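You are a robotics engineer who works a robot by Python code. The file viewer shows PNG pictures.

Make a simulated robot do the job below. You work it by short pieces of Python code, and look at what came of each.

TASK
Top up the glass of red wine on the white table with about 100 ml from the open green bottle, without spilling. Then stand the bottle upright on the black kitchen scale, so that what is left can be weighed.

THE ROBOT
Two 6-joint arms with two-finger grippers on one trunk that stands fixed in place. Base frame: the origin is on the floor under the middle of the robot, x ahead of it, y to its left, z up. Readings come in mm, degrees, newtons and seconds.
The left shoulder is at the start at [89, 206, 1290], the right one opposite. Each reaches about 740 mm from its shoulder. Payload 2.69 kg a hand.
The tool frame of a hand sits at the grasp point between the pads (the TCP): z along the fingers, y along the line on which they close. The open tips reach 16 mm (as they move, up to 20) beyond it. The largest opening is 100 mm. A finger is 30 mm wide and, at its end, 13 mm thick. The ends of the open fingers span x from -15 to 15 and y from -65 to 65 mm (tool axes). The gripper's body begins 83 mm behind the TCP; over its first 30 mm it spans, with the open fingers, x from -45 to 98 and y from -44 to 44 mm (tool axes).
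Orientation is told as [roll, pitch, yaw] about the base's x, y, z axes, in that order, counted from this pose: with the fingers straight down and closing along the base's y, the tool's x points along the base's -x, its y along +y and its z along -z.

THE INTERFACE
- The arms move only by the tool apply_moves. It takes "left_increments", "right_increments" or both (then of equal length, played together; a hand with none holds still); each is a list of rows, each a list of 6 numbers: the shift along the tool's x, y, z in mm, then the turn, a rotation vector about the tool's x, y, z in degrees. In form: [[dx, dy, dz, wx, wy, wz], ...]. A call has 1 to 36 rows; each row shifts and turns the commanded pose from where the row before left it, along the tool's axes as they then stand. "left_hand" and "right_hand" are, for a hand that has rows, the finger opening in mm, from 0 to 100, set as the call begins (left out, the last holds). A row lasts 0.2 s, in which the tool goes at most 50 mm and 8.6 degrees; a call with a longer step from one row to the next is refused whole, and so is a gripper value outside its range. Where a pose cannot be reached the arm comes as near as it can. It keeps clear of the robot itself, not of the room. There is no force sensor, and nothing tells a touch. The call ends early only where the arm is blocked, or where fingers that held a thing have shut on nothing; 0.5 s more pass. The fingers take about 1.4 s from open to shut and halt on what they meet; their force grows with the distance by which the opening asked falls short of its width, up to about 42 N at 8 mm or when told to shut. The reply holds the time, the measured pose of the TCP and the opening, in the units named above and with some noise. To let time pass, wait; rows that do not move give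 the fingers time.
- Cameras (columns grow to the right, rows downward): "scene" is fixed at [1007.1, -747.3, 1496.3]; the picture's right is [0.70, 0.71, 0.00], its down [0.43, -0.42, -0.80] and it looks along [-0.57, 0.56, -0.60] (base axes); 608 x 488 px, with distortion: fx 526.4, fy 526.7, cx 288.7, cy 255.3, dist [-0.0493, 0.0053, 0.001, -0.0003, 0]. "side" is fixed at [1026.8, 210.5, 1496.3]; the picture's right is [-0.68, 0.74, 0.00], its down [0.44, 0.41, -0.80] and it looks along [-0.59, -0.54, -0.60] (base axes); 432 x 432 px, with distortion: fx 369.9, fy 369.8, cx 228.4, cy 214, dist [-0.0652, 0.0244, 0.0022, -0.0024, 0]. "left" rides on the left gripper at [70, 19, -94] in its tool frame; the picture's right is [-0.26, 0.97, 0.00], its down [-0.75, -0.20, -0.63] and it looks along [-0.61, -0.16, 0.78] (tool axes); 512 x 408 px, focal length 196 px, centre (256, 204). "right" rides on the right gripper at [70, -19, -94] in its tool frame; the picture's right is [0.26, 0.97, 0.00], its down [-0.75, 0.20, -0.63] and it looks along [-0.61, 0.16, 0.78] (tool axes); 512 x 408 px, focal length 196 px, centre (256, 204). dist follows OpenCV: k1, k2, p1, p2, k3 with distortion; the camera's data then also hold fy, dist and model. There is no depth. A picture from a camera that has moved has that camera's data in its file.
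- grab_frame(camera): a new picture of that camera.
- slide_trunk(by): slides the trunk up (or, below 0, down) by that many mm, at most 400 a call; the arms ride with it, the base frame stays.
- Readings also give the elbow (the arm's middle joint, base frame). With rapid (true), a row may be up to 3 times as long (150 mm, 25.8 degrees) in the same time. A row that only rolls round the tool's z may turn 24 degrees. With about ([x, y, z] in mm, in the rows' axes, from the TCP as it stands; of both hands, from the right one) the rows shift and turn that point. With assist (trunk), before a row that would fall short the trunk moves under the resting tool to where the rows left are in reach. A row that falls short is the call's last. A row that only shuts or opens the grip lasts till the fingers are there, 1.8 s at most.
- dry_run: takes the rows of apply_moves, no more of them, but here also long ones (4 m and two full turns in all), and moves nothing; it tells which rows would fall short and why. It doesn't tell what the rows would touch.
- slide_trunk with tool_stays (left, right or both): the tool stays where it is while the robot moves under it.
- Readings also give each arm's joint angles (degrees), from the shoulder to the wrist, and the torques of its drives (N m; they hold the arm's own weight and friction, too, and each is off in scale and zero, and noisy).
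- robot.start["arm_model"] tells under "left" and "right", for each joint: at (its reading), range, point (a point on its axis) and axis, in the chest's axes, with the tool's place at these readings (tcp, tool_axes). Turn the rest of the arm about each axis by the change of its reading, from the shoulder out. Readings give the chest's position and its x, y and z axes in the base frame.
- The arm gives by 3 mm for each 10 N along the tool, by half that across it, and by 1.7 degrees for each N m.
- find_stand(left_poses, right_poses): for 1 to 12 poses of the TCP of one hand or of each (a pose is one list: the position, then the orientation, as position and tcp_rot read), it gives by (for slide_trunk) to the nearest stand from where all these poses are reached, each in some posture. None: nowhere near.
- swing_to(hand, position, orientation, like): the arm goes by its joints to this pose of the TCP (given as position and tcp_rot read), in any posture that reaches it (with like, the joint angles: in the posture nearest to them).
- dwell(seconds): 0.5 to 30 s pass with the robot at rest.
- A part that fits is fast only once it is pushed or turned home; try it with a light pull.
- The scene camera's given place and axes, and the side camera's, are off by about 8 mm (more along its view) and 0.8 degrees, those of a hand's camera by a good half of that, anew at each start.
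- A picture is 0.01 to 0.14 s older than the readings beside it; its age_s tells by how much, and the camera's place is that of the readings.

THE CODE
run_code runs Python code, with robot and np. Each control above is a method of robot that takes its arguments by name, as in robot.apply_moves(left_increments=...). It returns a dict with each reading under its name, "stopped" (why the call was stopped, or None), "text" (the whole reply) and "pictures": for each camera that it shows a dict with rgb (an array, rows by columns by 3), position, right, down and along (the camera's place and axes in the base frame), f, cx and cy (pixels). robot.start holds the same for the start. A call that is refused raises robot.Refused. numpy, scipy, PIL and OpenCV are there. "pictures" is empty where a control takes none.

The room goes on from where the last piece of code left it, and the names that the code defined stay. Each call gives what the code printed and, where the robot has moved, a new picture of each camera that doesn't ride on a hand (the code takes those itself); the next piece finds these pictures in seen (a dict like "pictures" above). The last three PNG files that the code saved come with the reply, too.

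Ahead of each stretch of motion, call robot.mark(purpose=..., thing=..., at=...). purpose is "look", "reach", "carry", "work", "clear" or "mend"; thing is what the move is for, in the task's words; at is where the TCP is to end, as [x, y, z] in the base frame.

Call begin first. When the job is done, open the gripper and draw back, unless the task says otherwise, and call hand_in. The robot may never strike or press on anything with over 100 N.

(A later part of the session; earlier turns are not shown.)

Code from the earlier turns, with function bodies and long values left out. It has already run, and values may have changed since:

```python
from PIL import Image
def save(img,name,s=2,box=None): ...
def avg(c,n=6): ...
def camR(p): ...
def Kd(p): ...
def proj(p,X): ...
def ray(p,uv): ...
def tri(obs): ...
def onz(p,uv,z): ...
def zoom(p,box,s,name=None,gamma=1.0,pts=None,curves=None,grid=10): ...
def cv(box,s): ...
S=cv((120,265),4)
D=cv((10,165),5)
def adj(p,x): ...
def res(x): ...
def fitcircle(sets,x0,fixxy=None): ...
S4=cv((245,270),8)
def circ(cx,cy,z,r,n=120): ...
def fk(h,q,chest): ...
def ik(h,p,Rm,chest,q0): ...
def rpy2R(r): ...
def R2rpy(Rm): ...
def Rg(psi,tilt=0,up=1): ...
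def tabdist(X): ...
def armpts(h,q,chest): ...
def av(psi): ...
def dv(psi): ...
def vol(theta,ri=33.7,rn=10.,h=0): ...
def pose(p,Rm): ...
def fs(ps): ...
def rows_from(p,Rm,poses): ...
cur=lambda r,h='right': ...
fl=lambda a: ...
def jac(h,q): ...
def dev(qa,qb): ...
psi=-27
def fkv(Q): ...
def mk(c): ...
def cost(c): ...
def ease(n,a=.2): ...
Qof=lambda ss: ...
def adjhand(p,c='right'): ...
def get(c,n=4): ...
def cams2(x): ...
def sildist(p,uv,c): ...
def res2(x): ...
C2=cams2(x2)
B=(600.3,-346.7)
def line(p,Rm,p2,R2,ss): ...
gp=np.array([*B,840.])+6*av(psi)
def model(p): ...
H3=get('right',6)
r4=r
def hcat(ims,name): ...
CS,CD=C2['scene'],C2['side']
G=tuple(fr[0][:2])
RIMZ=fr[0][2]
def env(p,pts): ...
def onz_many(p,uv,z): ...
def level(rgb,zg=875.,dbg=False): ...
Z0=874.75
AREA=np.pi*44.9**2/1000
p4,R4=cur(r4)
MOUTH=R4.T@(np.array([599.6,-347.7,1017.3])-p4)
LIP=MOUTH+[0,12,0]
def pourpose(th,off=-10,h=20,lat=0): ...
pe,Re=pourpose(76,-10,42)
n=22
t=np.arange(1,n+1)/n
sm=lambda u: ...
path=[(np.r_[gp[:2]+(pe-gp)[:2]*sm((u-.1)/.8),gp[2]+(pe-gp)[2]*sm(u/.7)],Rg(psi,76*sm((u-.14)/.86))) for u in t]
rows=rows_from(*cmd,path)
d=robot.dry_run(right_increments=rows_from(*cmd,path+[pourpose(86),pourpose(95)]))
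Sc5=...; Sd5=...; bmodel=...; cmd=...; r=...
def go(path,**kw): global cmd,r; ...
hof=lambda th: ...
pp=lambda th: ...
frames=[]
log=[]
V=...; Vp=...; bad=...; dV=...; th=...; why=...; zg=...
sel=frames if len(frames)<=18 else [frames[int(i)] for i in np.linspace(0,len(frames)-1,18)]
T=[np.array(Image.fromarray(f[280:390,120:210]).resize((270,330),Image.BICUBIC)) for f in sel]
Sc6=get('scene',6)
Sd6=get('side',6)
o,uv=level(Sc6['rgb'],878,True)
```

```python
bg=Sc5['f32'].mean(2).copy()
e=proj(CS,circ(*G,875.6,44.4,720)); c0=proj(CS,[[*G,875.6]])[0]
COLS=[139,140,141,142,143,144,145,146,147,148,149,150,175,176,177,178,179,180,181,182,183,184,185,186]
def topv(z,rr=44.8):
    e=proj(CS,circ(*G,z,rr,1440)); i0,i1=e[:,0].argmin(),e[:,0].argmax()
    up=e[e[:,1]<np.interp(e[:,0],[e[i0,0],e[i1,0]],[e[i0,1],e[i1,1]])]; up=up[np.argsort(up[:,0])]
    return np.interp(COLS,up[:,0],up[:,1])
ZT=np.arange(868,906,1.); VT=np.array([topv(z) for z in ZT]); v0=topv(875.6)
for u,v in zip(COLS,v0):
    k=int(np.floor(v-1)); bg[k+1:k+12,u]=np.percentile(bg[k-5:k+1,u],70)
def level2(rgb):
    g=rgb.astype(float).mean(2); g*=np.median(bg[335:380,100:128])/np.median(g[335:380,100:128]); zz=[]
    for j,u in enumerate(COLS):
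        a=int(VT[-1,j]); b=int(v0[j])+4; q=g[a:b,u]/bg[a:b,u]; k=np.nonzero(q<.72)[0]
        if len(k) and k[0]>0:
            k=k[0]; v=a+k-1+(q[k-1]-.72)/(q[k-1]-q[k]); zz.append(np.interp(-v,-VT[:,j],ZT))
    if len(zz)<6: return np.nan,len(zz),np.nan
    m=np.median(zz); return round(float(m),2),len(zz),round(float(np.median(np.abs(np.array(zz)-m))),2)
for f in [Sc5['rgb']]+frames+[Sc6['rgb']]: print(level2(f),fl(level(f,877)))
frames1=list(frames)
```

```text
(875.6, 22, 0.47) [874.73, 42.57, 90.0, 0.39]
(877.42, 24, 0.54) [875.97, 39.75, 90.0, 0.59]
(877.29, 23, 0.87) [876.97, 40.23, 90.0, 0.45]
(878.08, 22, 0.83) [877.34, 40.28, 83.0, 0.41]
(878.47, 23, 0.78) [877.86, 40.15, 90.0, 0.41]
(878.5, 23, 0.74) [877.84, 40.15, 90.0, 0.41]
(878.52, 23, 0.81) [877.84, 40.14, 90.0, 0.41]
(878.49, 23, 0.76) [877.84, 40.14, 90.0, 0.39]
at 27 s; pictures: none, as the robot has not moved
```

```python
def volume(rgb,Vg):
    b=level2(rgb); okb=b[1]>=10 and b[2]<2.2
    Vb=(b[0]-875.5)*AREA if okb else Vg
    o=level(rgb,Z0+Vb/AREA); oka=o[2]>=50 and o[3]<.8 and 38.5<o[1]<44
    Va=(o[0]-Z0)*AREA
    if oka and okb: V=(Va+Vb)/2 if abs(Va-Vb)<15 else Vb
    elif okb: V=Vb
    elif oka: V=Va
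    else: V=None
    return V,(round(float(Va),1),round(float(Vb),1),fl(o[1:]),b[1:])
robot.mark(purpose='work',thing='pour about 100 ml into the glass of red wine',at=fl(pp(88.3)[0]))
th=88.3; frames=[]; log=[]; V=25; Vp=None; bad=0; dV=8; why='count'; hist=[]
try:
    go([pp(a) for a in (77.8,79.4,81.3,83,84.4,85.5,86.3,86.9,87.4,87.8,88.1,88.3)]); log.append(('move',th,r['time'],r['right_tcp_rot'][1]))
    for it in range(40):
        if r['stopped']: why='stopped'; break
        rgb=robot.grab_frame(camera='scene')['pictures']['scene']['rgb']; frames.append(rgb)
        Vn,info=volume(rgb,V+dV)
        if Vn is None:
            bad+=1; V+=dV; hist.append(V); log.append(('bad',info))
            if bad>=4 or V+2*dV>=100: why='gauge'; break
            continue
        bad=0; V=Vn; hist.append(V)
        if len(hist)>=3: dV=(hist[-1]-hist[-3])/2
        elif len(hist)==2: dV=hist[-1]-hist[-2]
        log.append((len(frames)-1,th,round(V,1),round(dV,1),info))
        if V+1.9*max(dV,0)>=100: why='done'; break
        if len(hist)>=3 and dV<1.2 and V>=93: why='dry'; break
        if len(hist)>=3 and th<91 and ((dV<5 and V<70) or (dV<2.5 and V<90) or (dV<1.2)):
            st=.7 if V<75 else .4
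            go([pp(th+st*.5),pp(th+st)]); th+=st; hist=[]; dV=max(dV,4); log.append(('move',th,r['time'],r['right_tcp_rot'][1]))
finally:
    go([pp(th+(77-th)*s) for s in (.22,.5,.76,.93,1)])
print(why,r['text'],r['stopped'])
for l in log: print(l)
for i in range(3):
    rgb=robot.grab_frame(camera='scene')['pictures']['scene']['rgb']; frames.append(rgb); print(volume(rgb,V))
sel=frames if len(frames)<=18 else [frames[int(i)] for i in np.linspace(0,len(frames)-1,18)]
T=[np.array(Image.fromarray(f[280:390,120:210]).resize((270,330),Image.BICUBIC)) for f in sel]
while len(T)%6: T.append(T[0]*0)
Image.fromarray(np.vstack([np.hstack(T[i:i+6]) for i in range(0,len(T),6)])).save('a.png')
```

```text
done time: 37.8
left_position: [630.7, 140.3, 1016.3]
left_tcp_rot: [-5.1, -14.5, 13.1]
left_width: 100.0
left_joint angles: [89.9, 22.0, 0.0, 35.9, -159.0, 109.9, -160.0]
left_joint torques: [14.9, 4.33, 0.46, 3.77, 0.67, -0.19, 0.07]
left_elbow: [376.7, 222.5, 1101.7]
right_position: [566.4, -311.6, 961.0]
right_tcp_rot: [-90.0, 13.5, 63.1]
right_width: 77.0
right_joint angles: [23.1, -0.5, 0.0, 109.6, -44.8, -52.0, -71.0]
right_joint torques: [13.3, 2.82, -0.89, 7.52, -1.64, 2.17, 0.12]
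right_elbow: [210.9, -200.9, 792.6]
right joints allow a turn about the tool's z of: [240.0, -100.0]
trunk travel left (down, up): [-607.0, 333.0]
chest position: [1.8, -1.0, 1049.0]
chest axes: [[1.0, 0.0, -0.0016], [0.0, 1.0, 0.0007], [0.0016, -0.0007, 1.0]] None
('move', 88.3, 29.1, 2.1)
(0, 88.3, np.float64(36.5), 8, (34.1, 39.0, [41.15, 85.0, 0.5], (24, 0.61)))
(1, 88.3, 52.4, np.float64(15.8), (38.3, 52.4, [41.01, 89.0, 1.04], (23, 0.87)))
(2, 88.3, np.float64(54.9), np.float64(9.2), (52.5, 57.3, [40.81, 89.0, 0.46], (24, 1.12)))
(3, 88.3, 66.6, 7.1, (60.1, 66.6, [40.93, 90.0, 1.01], (22, 0.93)))
(4, 88.3, np.float64(73.9), np.float64(9.5), (71.4, 76.4, [40.26, 90.0, 0.58], (24, 1.08)))
(5, 88.3, np.float64(76.7), np.float64(5.1), (75.6, 77.7, [41.02, 89.0, 0.52], (24, 1.17)))
(6, 88.3, np.float64(80.4), np.float64(3.3), (78.2, 82.7, [40.39, 90.0, 0.42], (24, 1.0)))
(7, 88.3, np.float64(86.3), np.float64(4.8), (81.8, 90.8, [40.01, 90.0, 0.59], (24, 0.44)))
(8, 88.3, np.float64(89.5), np.float64(4.5), (86.5, 92.5, [40.55, 90.0, 0.45], (23, 0.76)))
(9, 88.3, np.float64(92.0), np.float64(2.9), (89.4, 94.7, [40.12, 90.0, 0.48], (24, 0.78)))
(10, 88.3, np.float64(94.0), np.float64(2.2), (90.6, 97.3, [40.17, 90.0, 0.51], (24, 0.73)))
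(11, 88.3, np.float64(97.1), np.float64(2.5), (94.9, 99.2, [40.26, 90.0, 0.68], (24, 0.57)))
(np.float64(100.70236706846042), (99.1, 102.3, [39.96, 90.0, 0.51], (24, 0.77)))
(np.float64(100.82903671257193), (99.4, 102.3, [39.95, 90.0, 0.47], (24, 0.81)))
(np.float64(100.67069965743264), (99.3, 102.0, [39.96, 90.0, 0.49], (24, 0.78)))
at 38 s; pictures: scene, side, a.png
```

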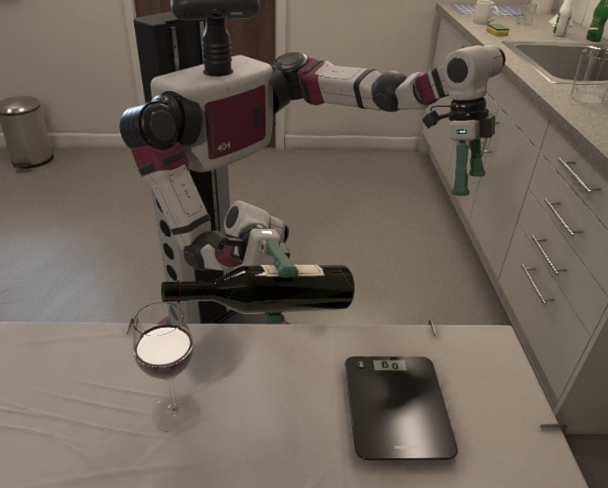

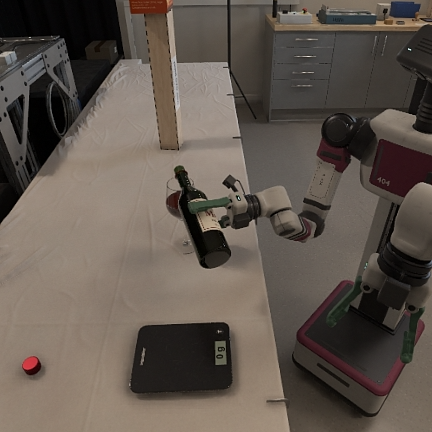

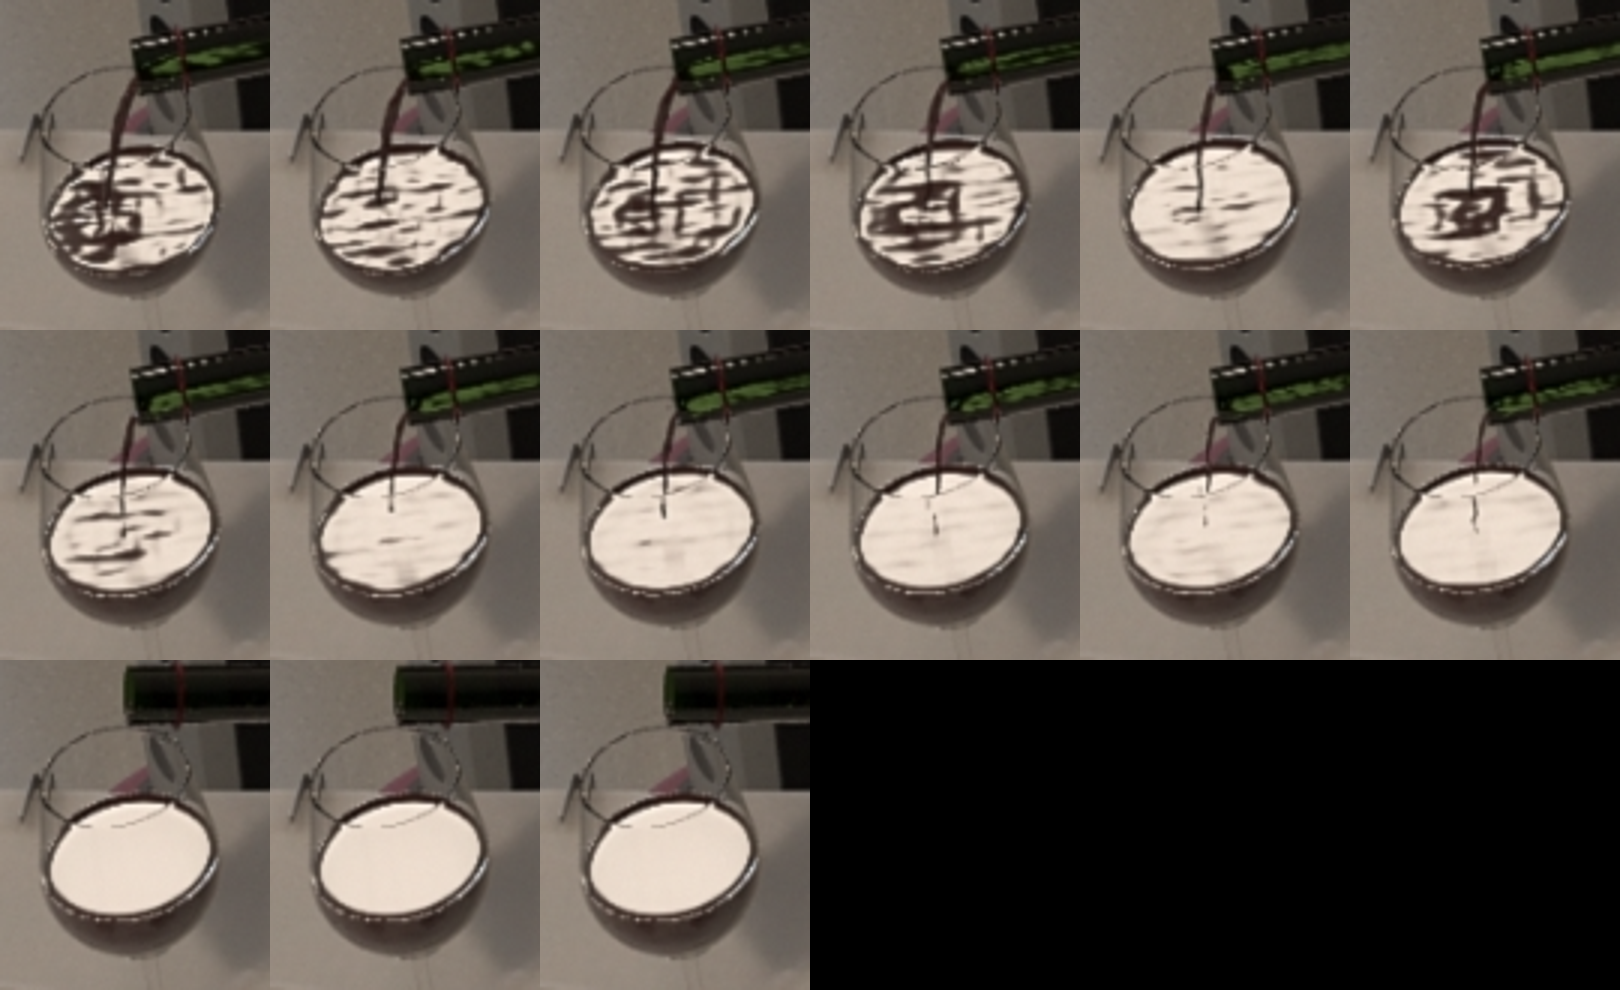

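```python
Sc7=get('scene',4);Sd7=get('side',4)
hcat([zoom(s,(160,180,190,225),18,None,0.8,curves=[proj(CD,circ(*G,z,44.4))],grid=5) for s,z in((Sd5,875.6),(Sd7,891.5))]+[zoom(Sc7,(115,285,235,440),5,None,0.8,curves=[proj(CS,circ(*G,891.5,44.6))])],'a.png')
cs=[]
for c,f,pts in (('side',D,[(648,804),(1094,785),(1116,1120),(592,1141)]),('scene',S,[(897,367),(1245,367),(1360,773),(945,773)])):
    Q=np.array([onz(C2[c],f(*q),737.4) for q in pts]); cs.append(Q.mean(0))
SC=np.mean(cs,0); print(cs)
print('base',fitcircle([(CS,[S4(*q) for q in [(97,1150),(436,1150),(265,1280),(160,1250),(380,1245)]]),(CD,[D(*q) for q in [(860,668),(820,657),(910,650),(932,615)]]),(H3,[(183,322),(200,343),(221,348.3),(241,341.5)])],[*B,717,37]))
ps2=-10; Rs=Rg(ps2)
BASEOFF=R4.T@(np.array([600.2,-346.9,722.])-p4); print(BASEOFF)
ptgt=SC-Rs@BASEOFF; print(ptgt)
p0=cmd[0]; pa=ptgt+[0,0,14]; n=26; t=np.arange(1,n+1)/n
path=[(np.r_[p0[:2]+(pa-p0)[:2]*sm((u-.12)/.74),p0[2]+(pa-p0)[2]*sm((u-.35)/.65)],Rg(psi+(ps2-psi)*sm((u-.15)/.7),77*(1-sm(u/.72)))) for u in t]
rows=rows_from(*cmd,path); print(np.round([[np.linalg.norm(a[:3]),np.linalg.norm(a[3:])] for a in rows],1).max(0))
q=np.array(r['right_joint angles']); ch=np.array(r['chest position'])
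ext=[(ptgt-[0,0,4],Rs),(ptgt-60*av(ps2),Rs),(ptgt-130*av(ps2)+[0,0,15],Rs)]
for p_,Rm in path[1::2]+ext:
    q,e,m=ik('right',p_,Rm,ch,q); print(p_.round(0),q.round(0),round(e,1),round(np.linalg.det(jac('right',q)),2))
print(robot.dry_run(right_increments=rows_from(*cmd,path+ext))['text'])
```

```text
[array([ 743.90421167, -189.77573736,  737.4       ]), array([ 742.86546363, -192.49768519,  737.4       ])]
base (array([ 600.7, -347.1,  725.3,   37.7]), np.float64(0.8))
[-117.58697605   -0.66836487   -7.29358296]
[ 750.45155435 -193.06143956  854.98697605]
[18.1  6.3]
[ 565. -310.  960.] [ 23.  -1.   0. 110. -45. -52. -73.] 0.0 -0.42
[ 566. -310.  960.] [ 23.  -1.   0. 109. -45. -52. -79.] 0.0 -0.42
[ 576. -303.  960.] [ 25.  -1.   0. 107. -46. -51. -88.] 0.0 -0.43
[ 594. -292.  960.] [ 27.  -1.   0. 103. -46. -49. -98.] 0.0 -0.46
[ 619. -276.  960.] [  30.   -1.    0.   96.  -47.  -46. -108.] 0.0 -0.49
[ 647. -258.  953.] [  33.   -1.    0.   88.  -48.  -42. -116.] 0.0 -0.5
[ 676. -240.  942.] [  37.   -1.    0.   78.  -51.  -36. -119.] 0.0 -0.48
[ 703. -223.  927.] [  40.    0.    0.   67.  -58.  -30. -117.] 0.0 -0.42
[ 726. -208.  911.] [  44.    2.    0.   55.  -70.  -24. -105.] 0.0 -0.35
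[ 743. -198.  895.] [ 47.   4.   0.  44. -86. -20. -86.] 0.0 -0.3
[ 750. -193.  882.] [ 49.   5.   0.  37. -99. -19. -71.] 0.0 -0.28
[ 750. -193.  873.] [  49.    6.    0.   35. -105.  -19.  -64.] 0.0 -0.28
[ 750. -193.  869.] [  49.    6.    0.   34. -107.  -19.  -62.] 0.0 -0.28
[ 750. -193.  851.] [  49.    7.    0.   30. -117.  -20.  -50.] 0.0 -0.26
[ 691. -183.  855.] [ 34.  -1.   0.  58. -87. -20. -91.] 0.0 -0.33
[ 622. -170.  870.] [  21.  -13.    0.   83.  -66.  -22. -128.] 0.0 -0.26
right hand would fall short: row 29 (row 29: the arm would meet the robot's body; short by 16.0 mm and 0.0 degrees; another posture of the arm reaches the last pose; with assist the robot looks for a place from which the rows are in reach)
at 38 s; pictures: scene, side, a.png
```

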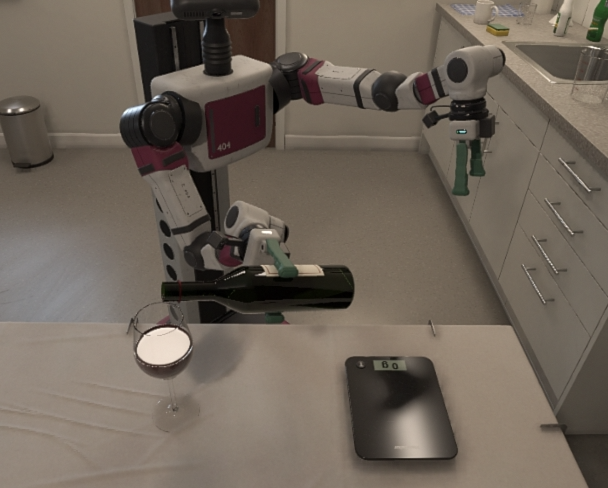

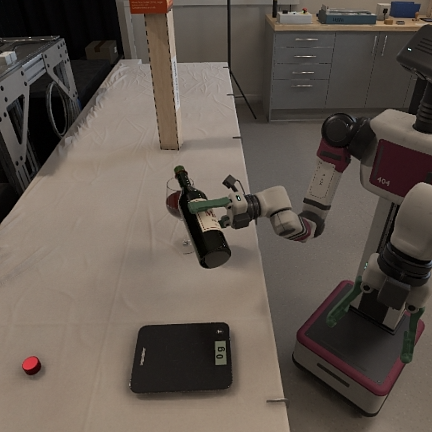

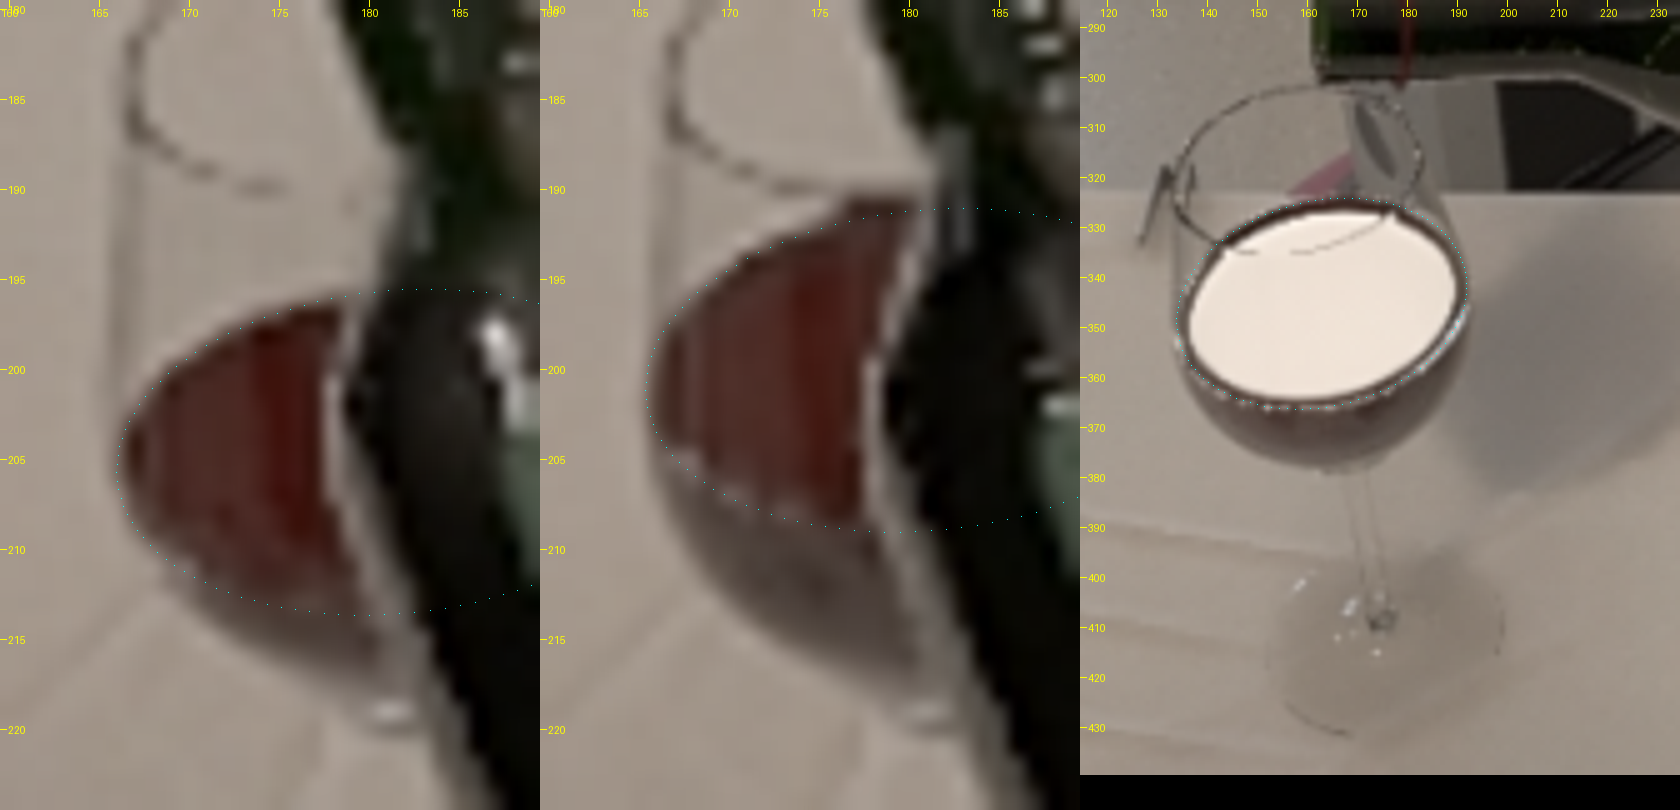

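```python
robot.mark(purpose='carry',thing='bottle onto the black kitchen scale',at=fl(ptgt))
go(path); print(r['text'],r['stopped']); print(cur(r)[1].round(3)); r8=r
Sc8=get('scene',2);Sd8=get('side',2);H8=get('right',2);L8=get('left',2)
zoom(H8,(0,0,512,408),2,'a.png',0.6,curves=bmodel(H8,r)[:-1]+[proj(H8,circ(*SC,37))],grid=20)
hcat([zoom(Sc8,(310,250,480,480),4,None,0.7,curves=bmodel(Sc8,r)+[proj(Sc8,circ(*SC,37))],grid=20),zoom(Sd8,(115,225,300,410),5,None,0.7,curves=bmodel(Sd8,r)+[proj(Sd8,circ(*SC,37))],grid=20)],'b.png')
zoom(L8,(0,0,256,204),4,'c.png',0.7,grid=20)
```

```text
time: 43.9
left_position: [631.1, 140.4, 1016.0]
left_tcp_rot: [-5.1, -14.5, 13.1]
left_width: 100.0
left_joint angles: [89.9, 22.0, 0.0, 35.9, -159.0, 109.9, -160.0]
left_joint torques: [14.89, 4.22, 0.72, 3.97, 0.63, -0.18, 0.12]
left_elbow: [376.7, 222.5, 1101.7]
right_position: [749.9, -193.0, 867.5]
right_tcp_rot: [59.3, 89.6, -130.6]
right_width: 77.0
right_joint angles: [48.8, 6.1, 0.0, 34.2, -106.8, -18.9, -62.4]
right_joint torques: [20.06, 4.29, -0.71, 9.09, -0.16, -1.0, 0.03]
right_elbow: [312.3, -204.6, 881.6]
right joints allow a turn about the tool's z of: [230.0, -110.0]
trunk travel left (down, up): [-607.0, 333.0]
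chest position: [2.2, -0.8, 1049.0]
chest axes: [[1.0, 0.0, -0.0021], [0.0, 1.0, 0.0004], [0.0021, -0.0004, 1.0]] None
[[ 0.005 -0.172  0.985]
 [ 0.005 -0.985 -0.172]
 [ 1.     0.006 -0.004]]
at 44 s; pictures: scene, side, a.png, b.png, c.png
```

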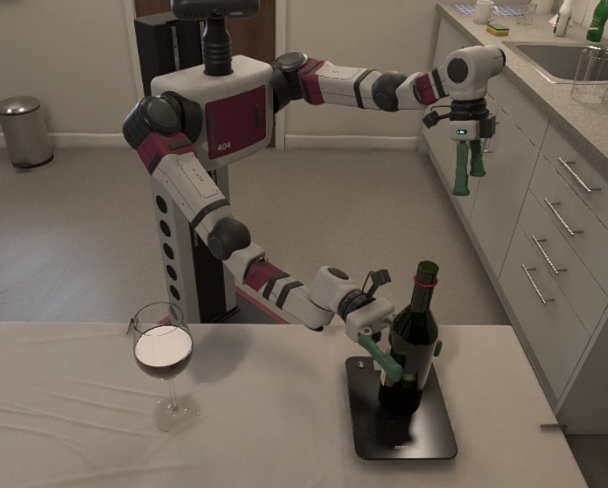

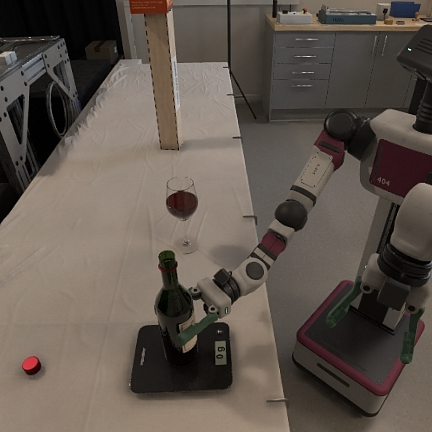

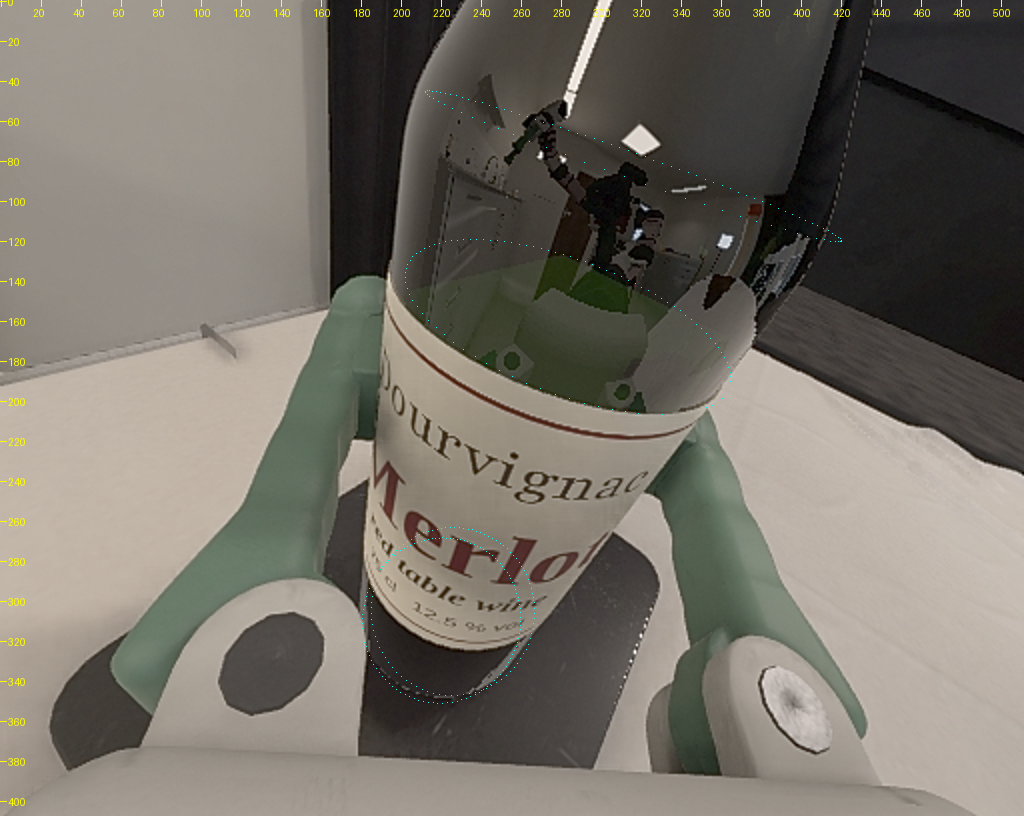

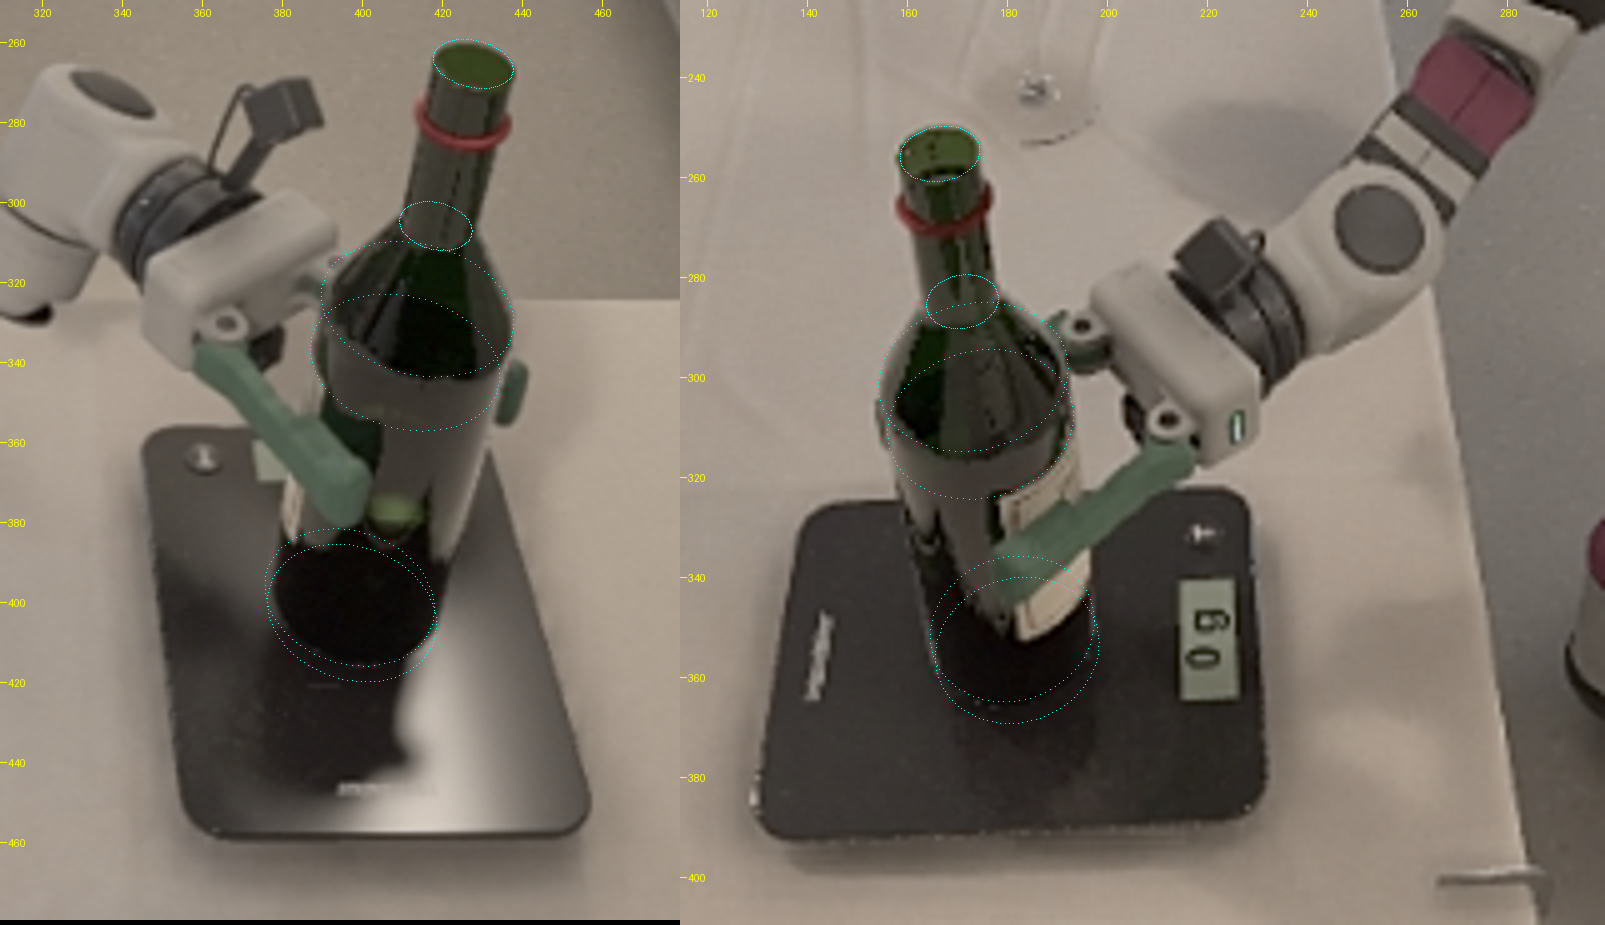

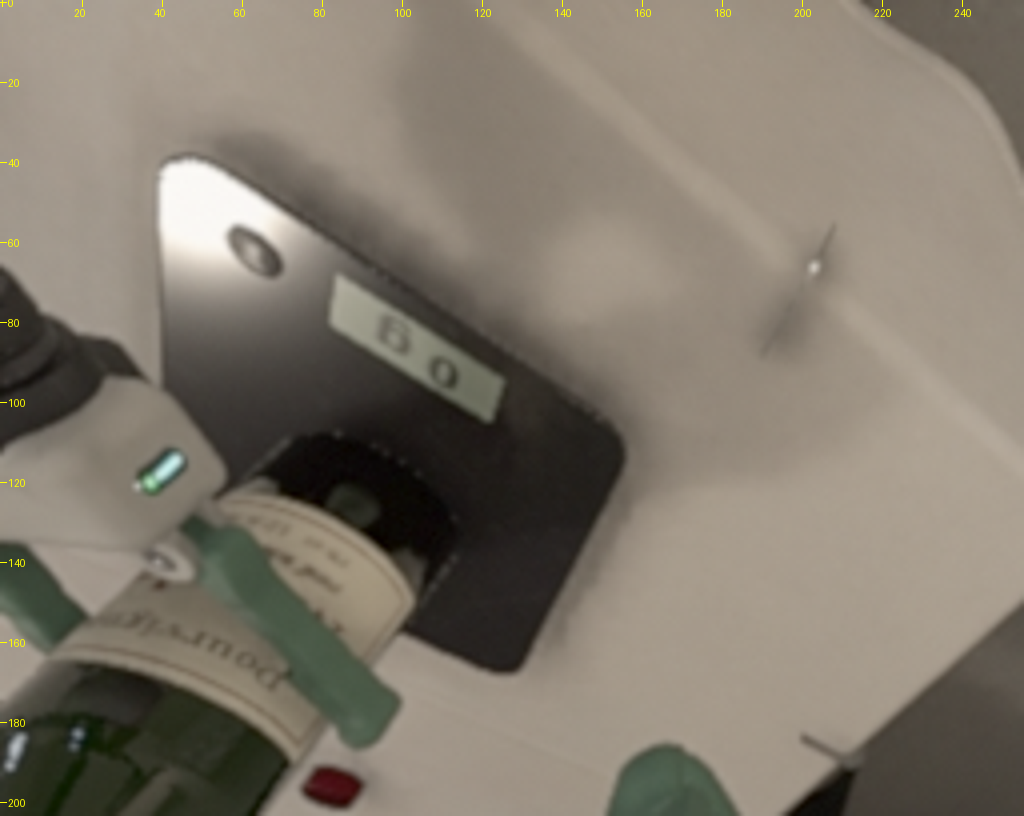

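```python
robot.mark(purpose='carry',thing='bottle onto the black kitchen scale',at=fl(ptgt))
go(line(*cmd,ptgt-[0,0,.3],Rs,[.2,.5,.75,.92,1])); print(r['text'],r['stopped'])
Sd9=get('side',2);L9=get('left',2)
hcat([zoom(Sd9,(115,225,300,410),4,None,0.7,grid=20),zoom(L9,(0,0,200,185),4,None,0.7,grid=0).rotate(180)],'a.png')
```

```text
time: 45.1
left_position: [629.0, 140.2, 1018.0]
left_tcp_rot: [-5.2, -14.6, 13.1]
left_width: 100.0
left_joint angles: [89.9, 22.0, 0.0, 36.0, -159.0, 109.9, -160.0]
left_joint torques: [14.46, 3.99, -0.34, 3.42, 0.72, -0.14, 0.13]
left_elbow: [376.7, 222.5, 1101.7]
right_position: [749.7, -192.9, 857.1]
right_tcp_rot: [112.0, 89.4, -78.0]
right_width: 77.0
right_joint angles: [49.3, 6.8, 0.0, 31.1, -114.7, -19.5, -53.9]
right_joint torques: [13.92, 2.27, -0.79, 4.81, 0.23, -0.17, 0.21]
right_elbow: [319.7, -209.2, 885.1]
right joints allow a turn about the tool's z of: [220.0, -120.0]
trunk travel left (down, up): [-607.0, 333.0]
chest position: [1.0, 0.3, 1049.0]
chest axes: [[1.0, -0.0001, -0.0004], [0.0001, 1.0, 0.0001], [0.0004, -0.0001, 1.0]] None
at 45 s; pictures: scene, side, a.png
```

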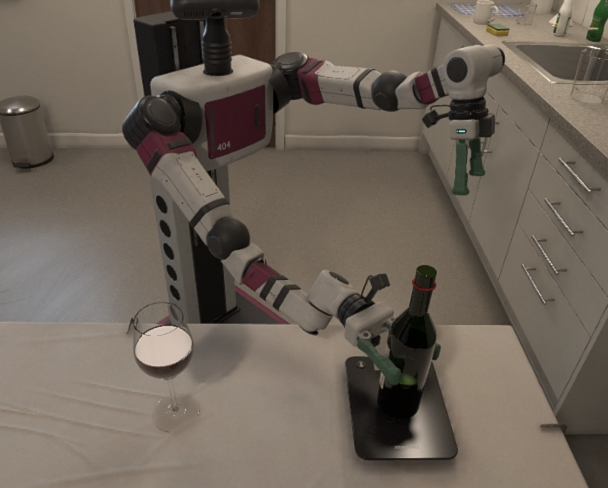

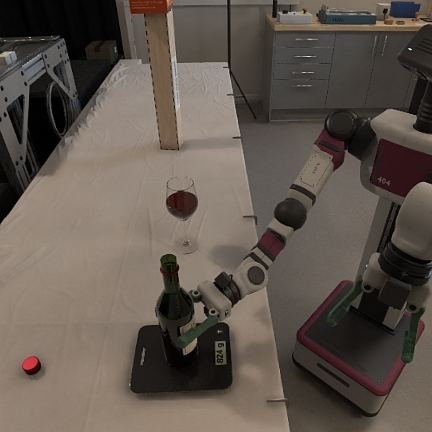

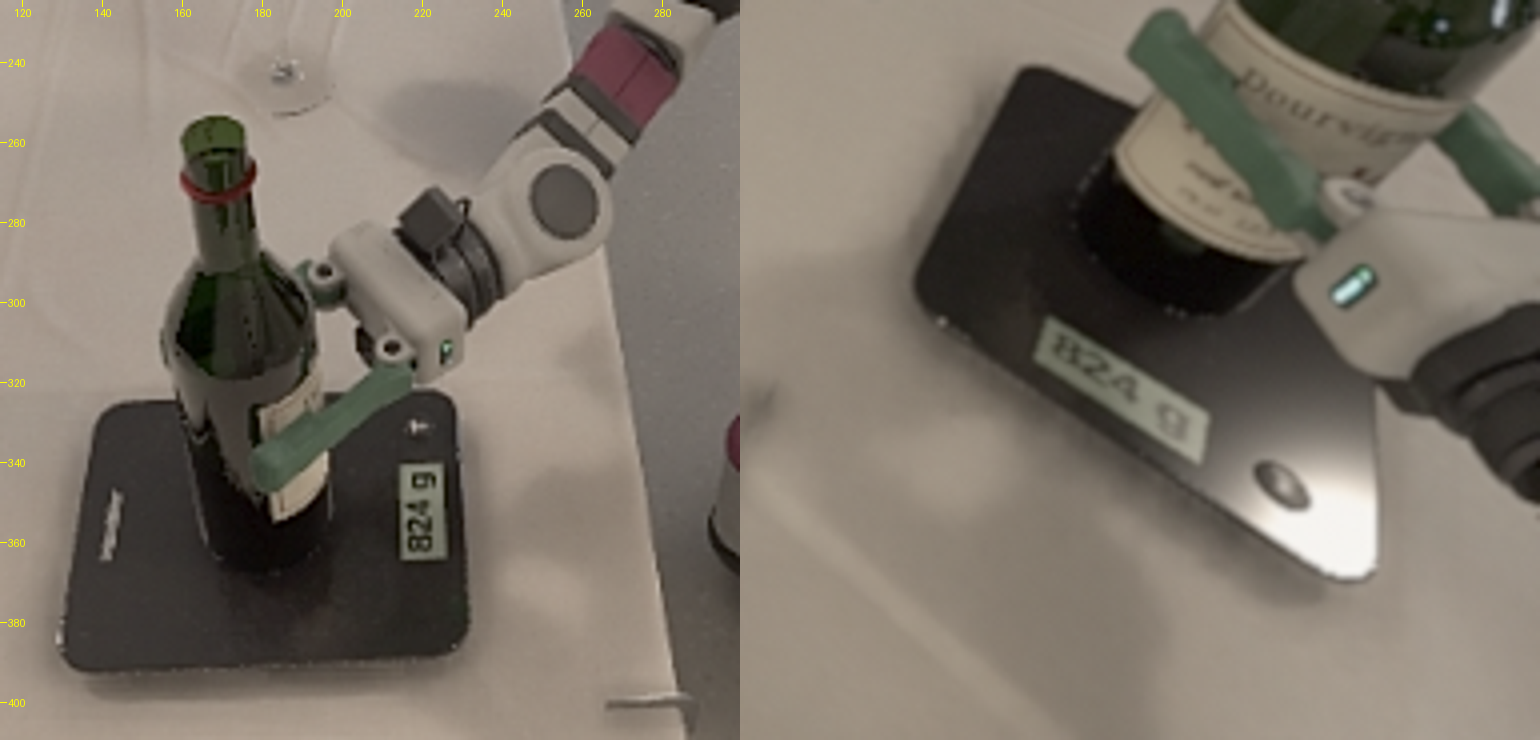

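```python
p0=cmd[0]
path=[(p0-145*s*av(ps2)+40*dv(ps2)*max(0,(s-.42)/.58)**2+np.array([0,0,25.])*s*s,Rs) for s in ease(9,.3)]
d=robot.dry_run(right_increments=rows_from(*cmd,path)); print(d['text'],path[-1][0])
if d['text'].startswith('every'):
    robot.mark(purpose='clear',thing='bottle on the black kitchen scale',at=fl(path[-1][0]))
    r=robot.apply_moves(right_increments=[[0]*6],right_hand=100); print(r['right_width'],r['stopped'])
    if r['right_width']>95:
        go(path); print(r['text'],r['stopped'])
    Sc9=get('scene',3);Sd9=get('side',3);H9=get('right',1)
    print(volume(Sc9['rgb'],100))
    zoom(Sc9,(90,240,490,488),4,'a.png',0.8,grid=0,curves=[proj(CS,circ(*G,RIMZ,36.3))])
    hcat([zoom(Sd9,(115,165,300,410),4,None,0.8,grid=0,curves=[proj(CD,circ(*G,891.5,44.6))]),zoom(H9,(0,0,512,408),2,None,.7,grid=0)],'b.png')
```

```text
right hand would fall short: row 7, 8, 9 (row 7: the arm would meet the robot's body; short by 7.0 mm and 0.0 degrees; another posture of the arm reaches the last pose; with assist the robot looks for a place from which the rows are in reach) [ 600.70850306 -207.27476392  879.68697605]
at 45 s; pictures: scene, side
```

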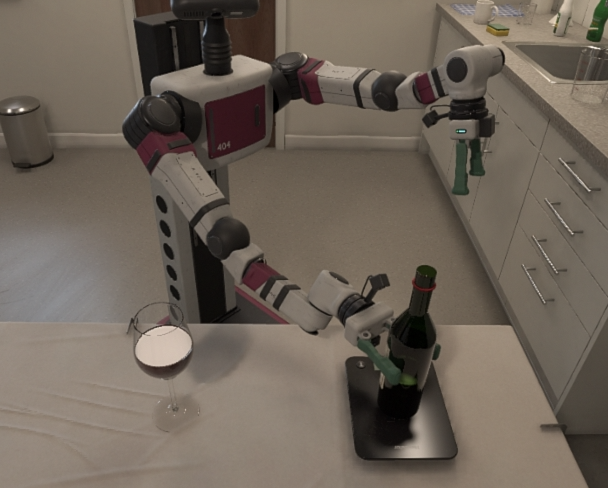

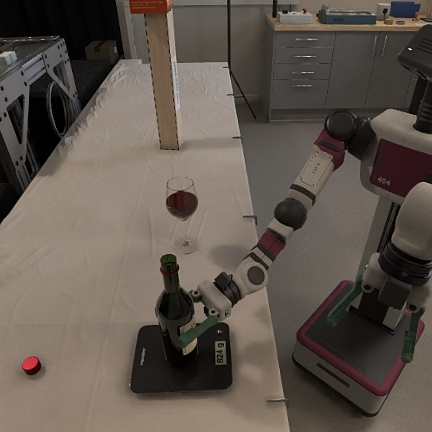

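```python
def bez(Pp,s):
    Pp=[np.array(a,float) for a in Pp]
    while len(Pp)>1: Pp=[a+(b-a)*s for a,b in zip(Pp[:-1],Pp[1:])]
    return Pp[0]
for bk,lat in ((135,75),(125,90),(110,100)):
    cp=[(0,0,0),(55,0,0),(85,0,8),(bk,lat,25)]
    loc=[bez(cp,s) for s in ease(10,.3)]
    path=[(p0-b*av(ps2)+l*dv(ps2)+np.array([0,0,z]),Rs) for b,l,z in loc]
    d=robot.dry_run(right_increments=rows_from(*cmd,path)); print(d['text'],path[-1][0],[round(np.hypot(52-l,max(0,b-23))-37.5) for b,l,z in loc])
    if d['text'].startswith('every'): break
if d['text'].startswith('every'):
    robot.mark(purpose='clear',thing='bottle on the black kitchen scale',at=fl(path[-1][0]))
    r=robot.apply_moves(right_increments=[[0]*6],right_hand=100); print(r['right_width'],r['stopped'])
    if r['right_width']>95:
        go(path); print(r['text'],r['stopped'])
    Sc9=get('scene',3);Sd9=get('side',3);H9=get('right',1)
    print(volume(Sc9['rgb'],100))
    zoom(Sc9,(90,240,490,488),4,'a.png',0.8,grid=0,curves=[proj(CS,circ(*G,RIMZ,36.3))])
    hcat([zoom(Sd9,(115,165,300,410),4,None,0.8,grid=0,curves=[proj(CD,circ(*G,891.5,44.6))]),zoom(H9,(0,0,512,408),2,None,.7,grid=0)],'b.png')
```

```text
every row is in reach [ 604.47889437 -243.47951706  879.68697605] [14, 14, 15, 19, 25, 34, 46, 61, 72, 77]
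99.9 None
time: 49.2
left_position: [628.9, 140.3, 1018.1]
left_tcp_rot: [-5.2, -14.6, 13.1]
left_width: 100.0
left_joint angles: [89.9, 22.0, 0.0, 35.9, -159.0, 109.9, -160.0]
left_joint torques: [15.07, 4.01, 0.33, 3.58, 0.71, -0.17, 0.12]
left_elbow: [376.7, 222.5, 1101.7]
right_position: [604.2, -243.3, 880.7]
right_tcp_rot: [54.8, 89.7, -135.0]
right_width: 99.9
right_joint angles: [18.0, -4.6, 0.0, 96.1, -37.7, -27.5, -149.5]
right_joint torques: [10.64, 0.03, -0.7, 5.19, -0.98, 0.85, 0.1]
right_elbow: [181.2, -181.9, 782.7]
right joints allow a turn about the tool's z of: [320.0, -20.0]
trunk travel left (down, up): [-607.0, 333.0]
chest position: [0.9, 0.4, 1048.9]
chest axes: [[1.0, -0.0001, -0.0003], [0.0001, 1.0, 0.0], [0.0003, 0.0, 1.0]] None
(np.float64(99.53067286043151), (96.3, 102.7, [43.05, 90.0, 0.48], (20, 0.43)))
at 49 s; pictures: scene, side, a.png, b.png
```

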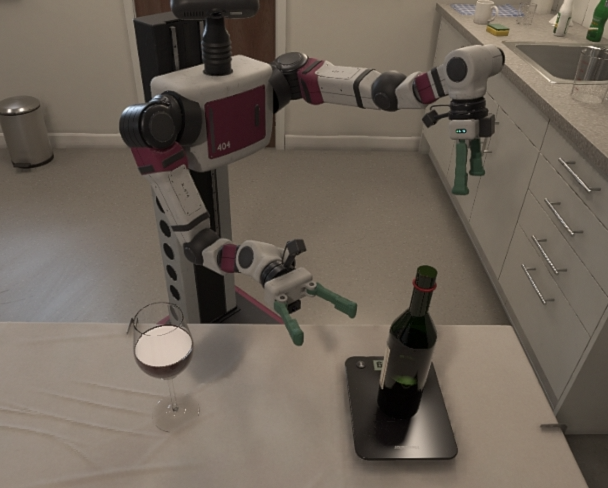

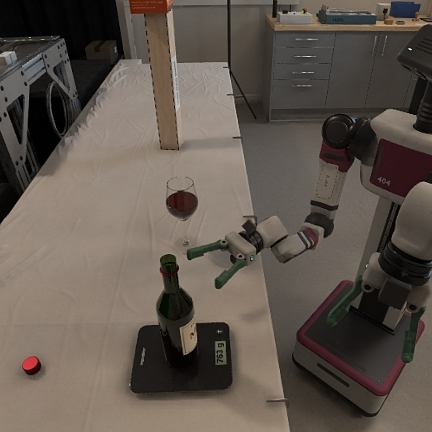

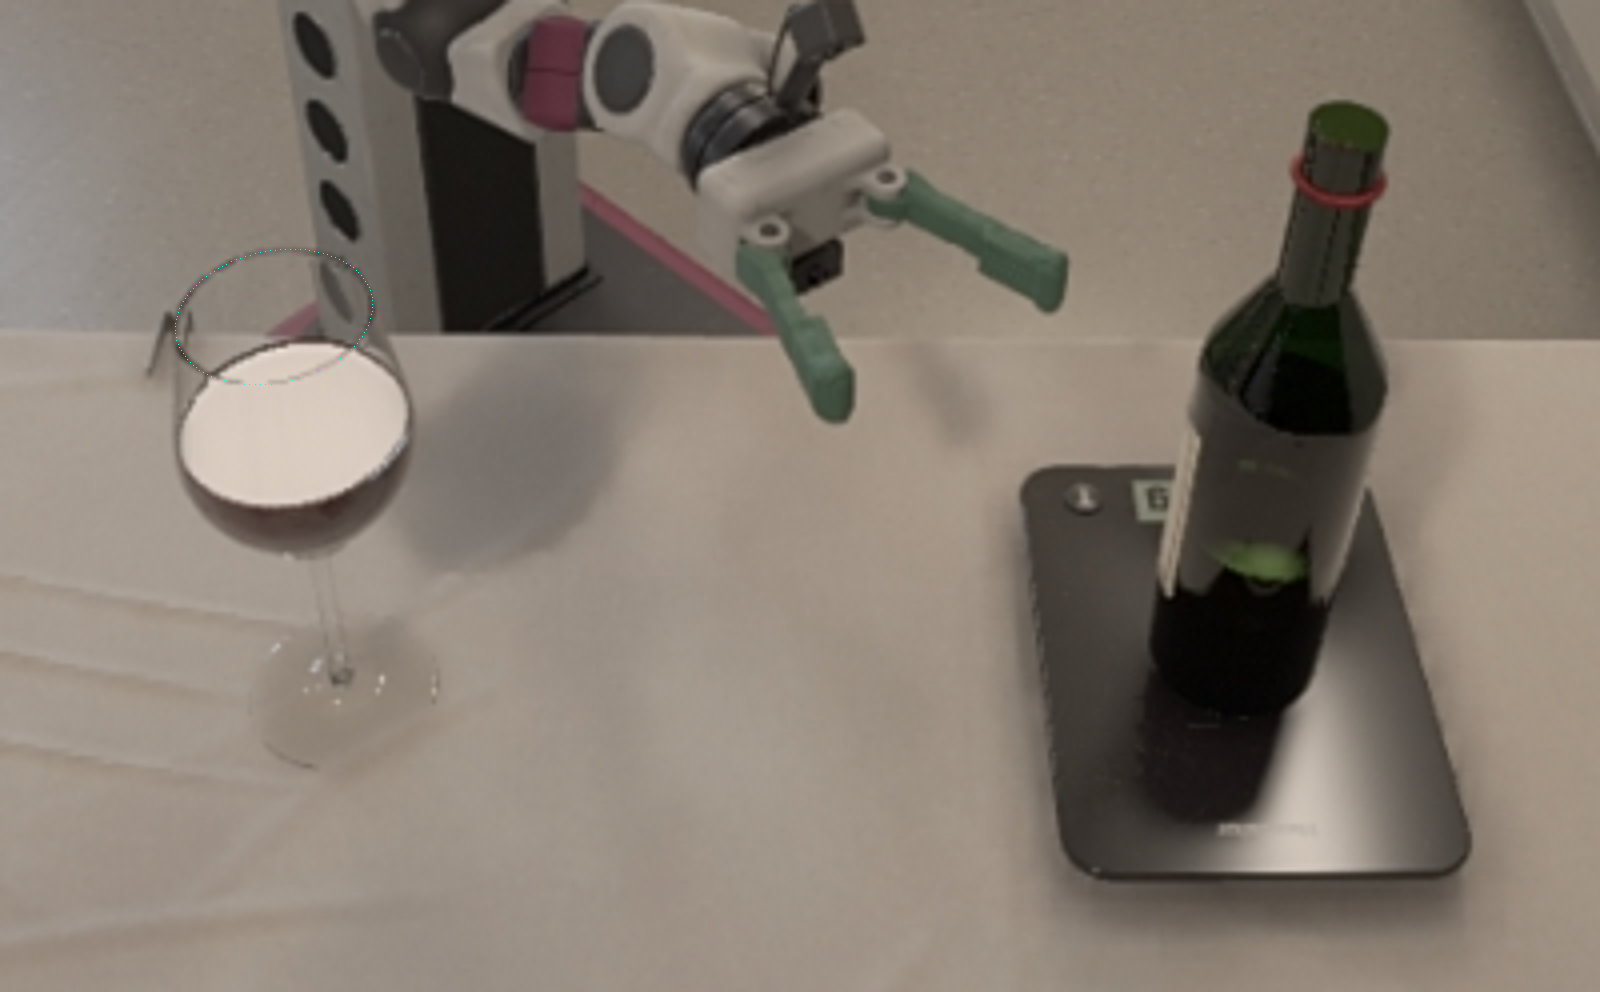

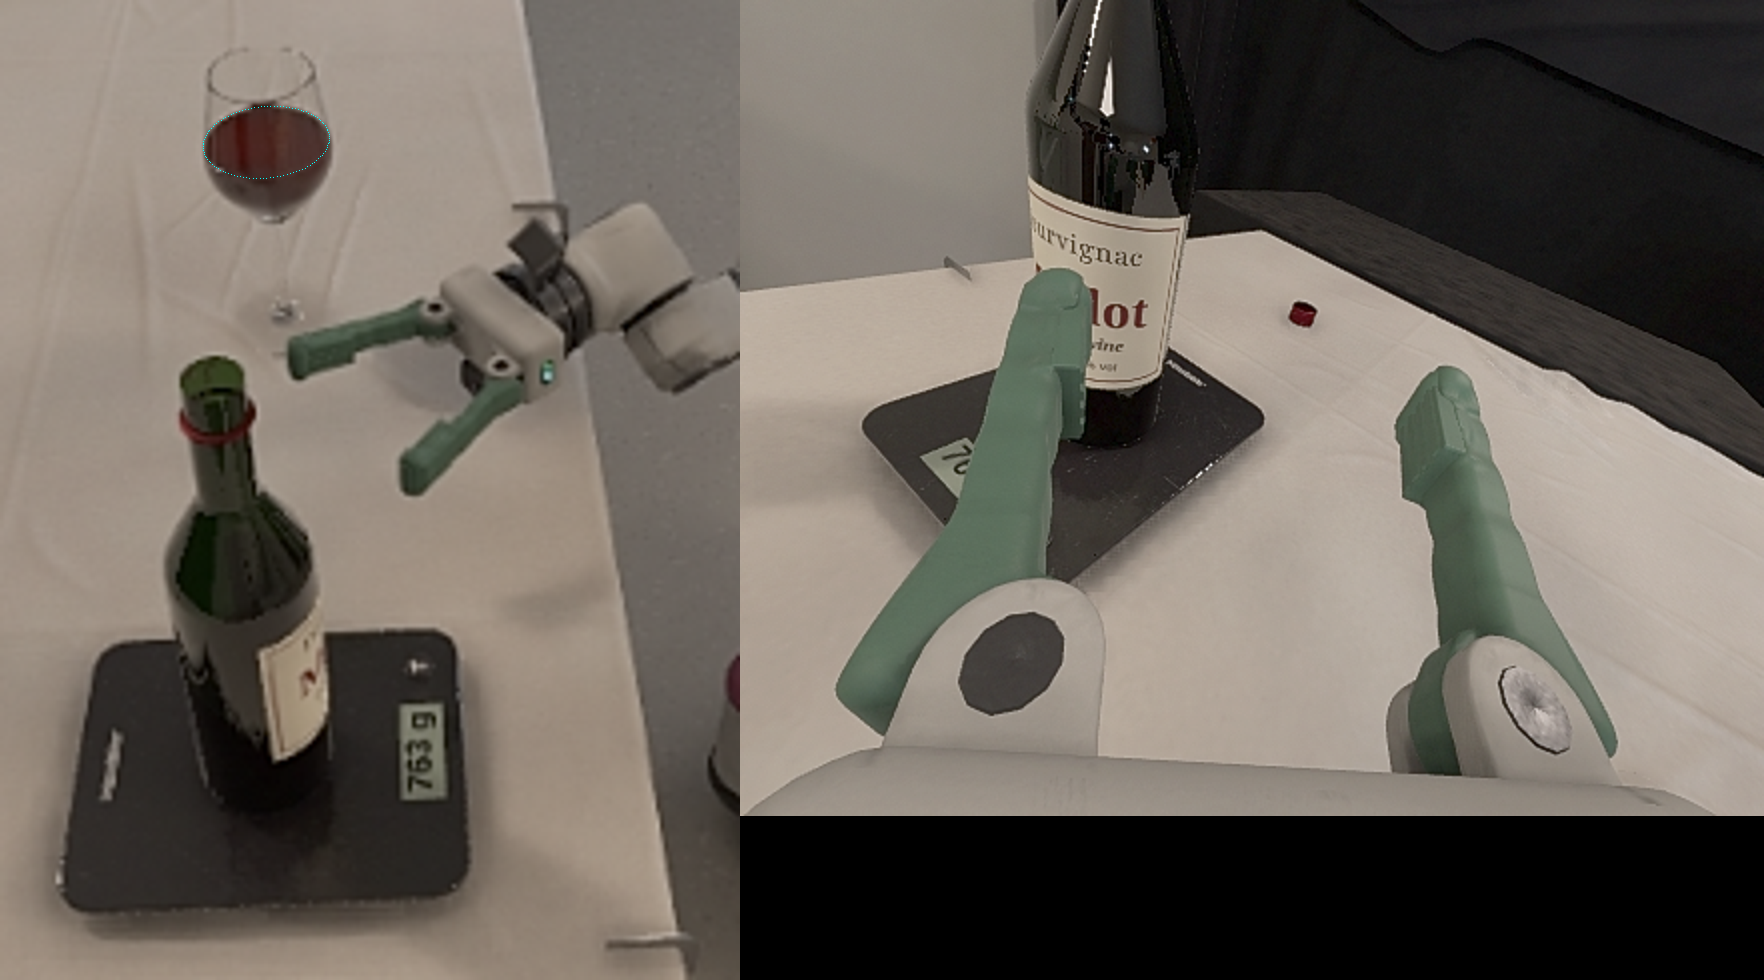

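Request:
hand_in()

```text
Handed in.
```

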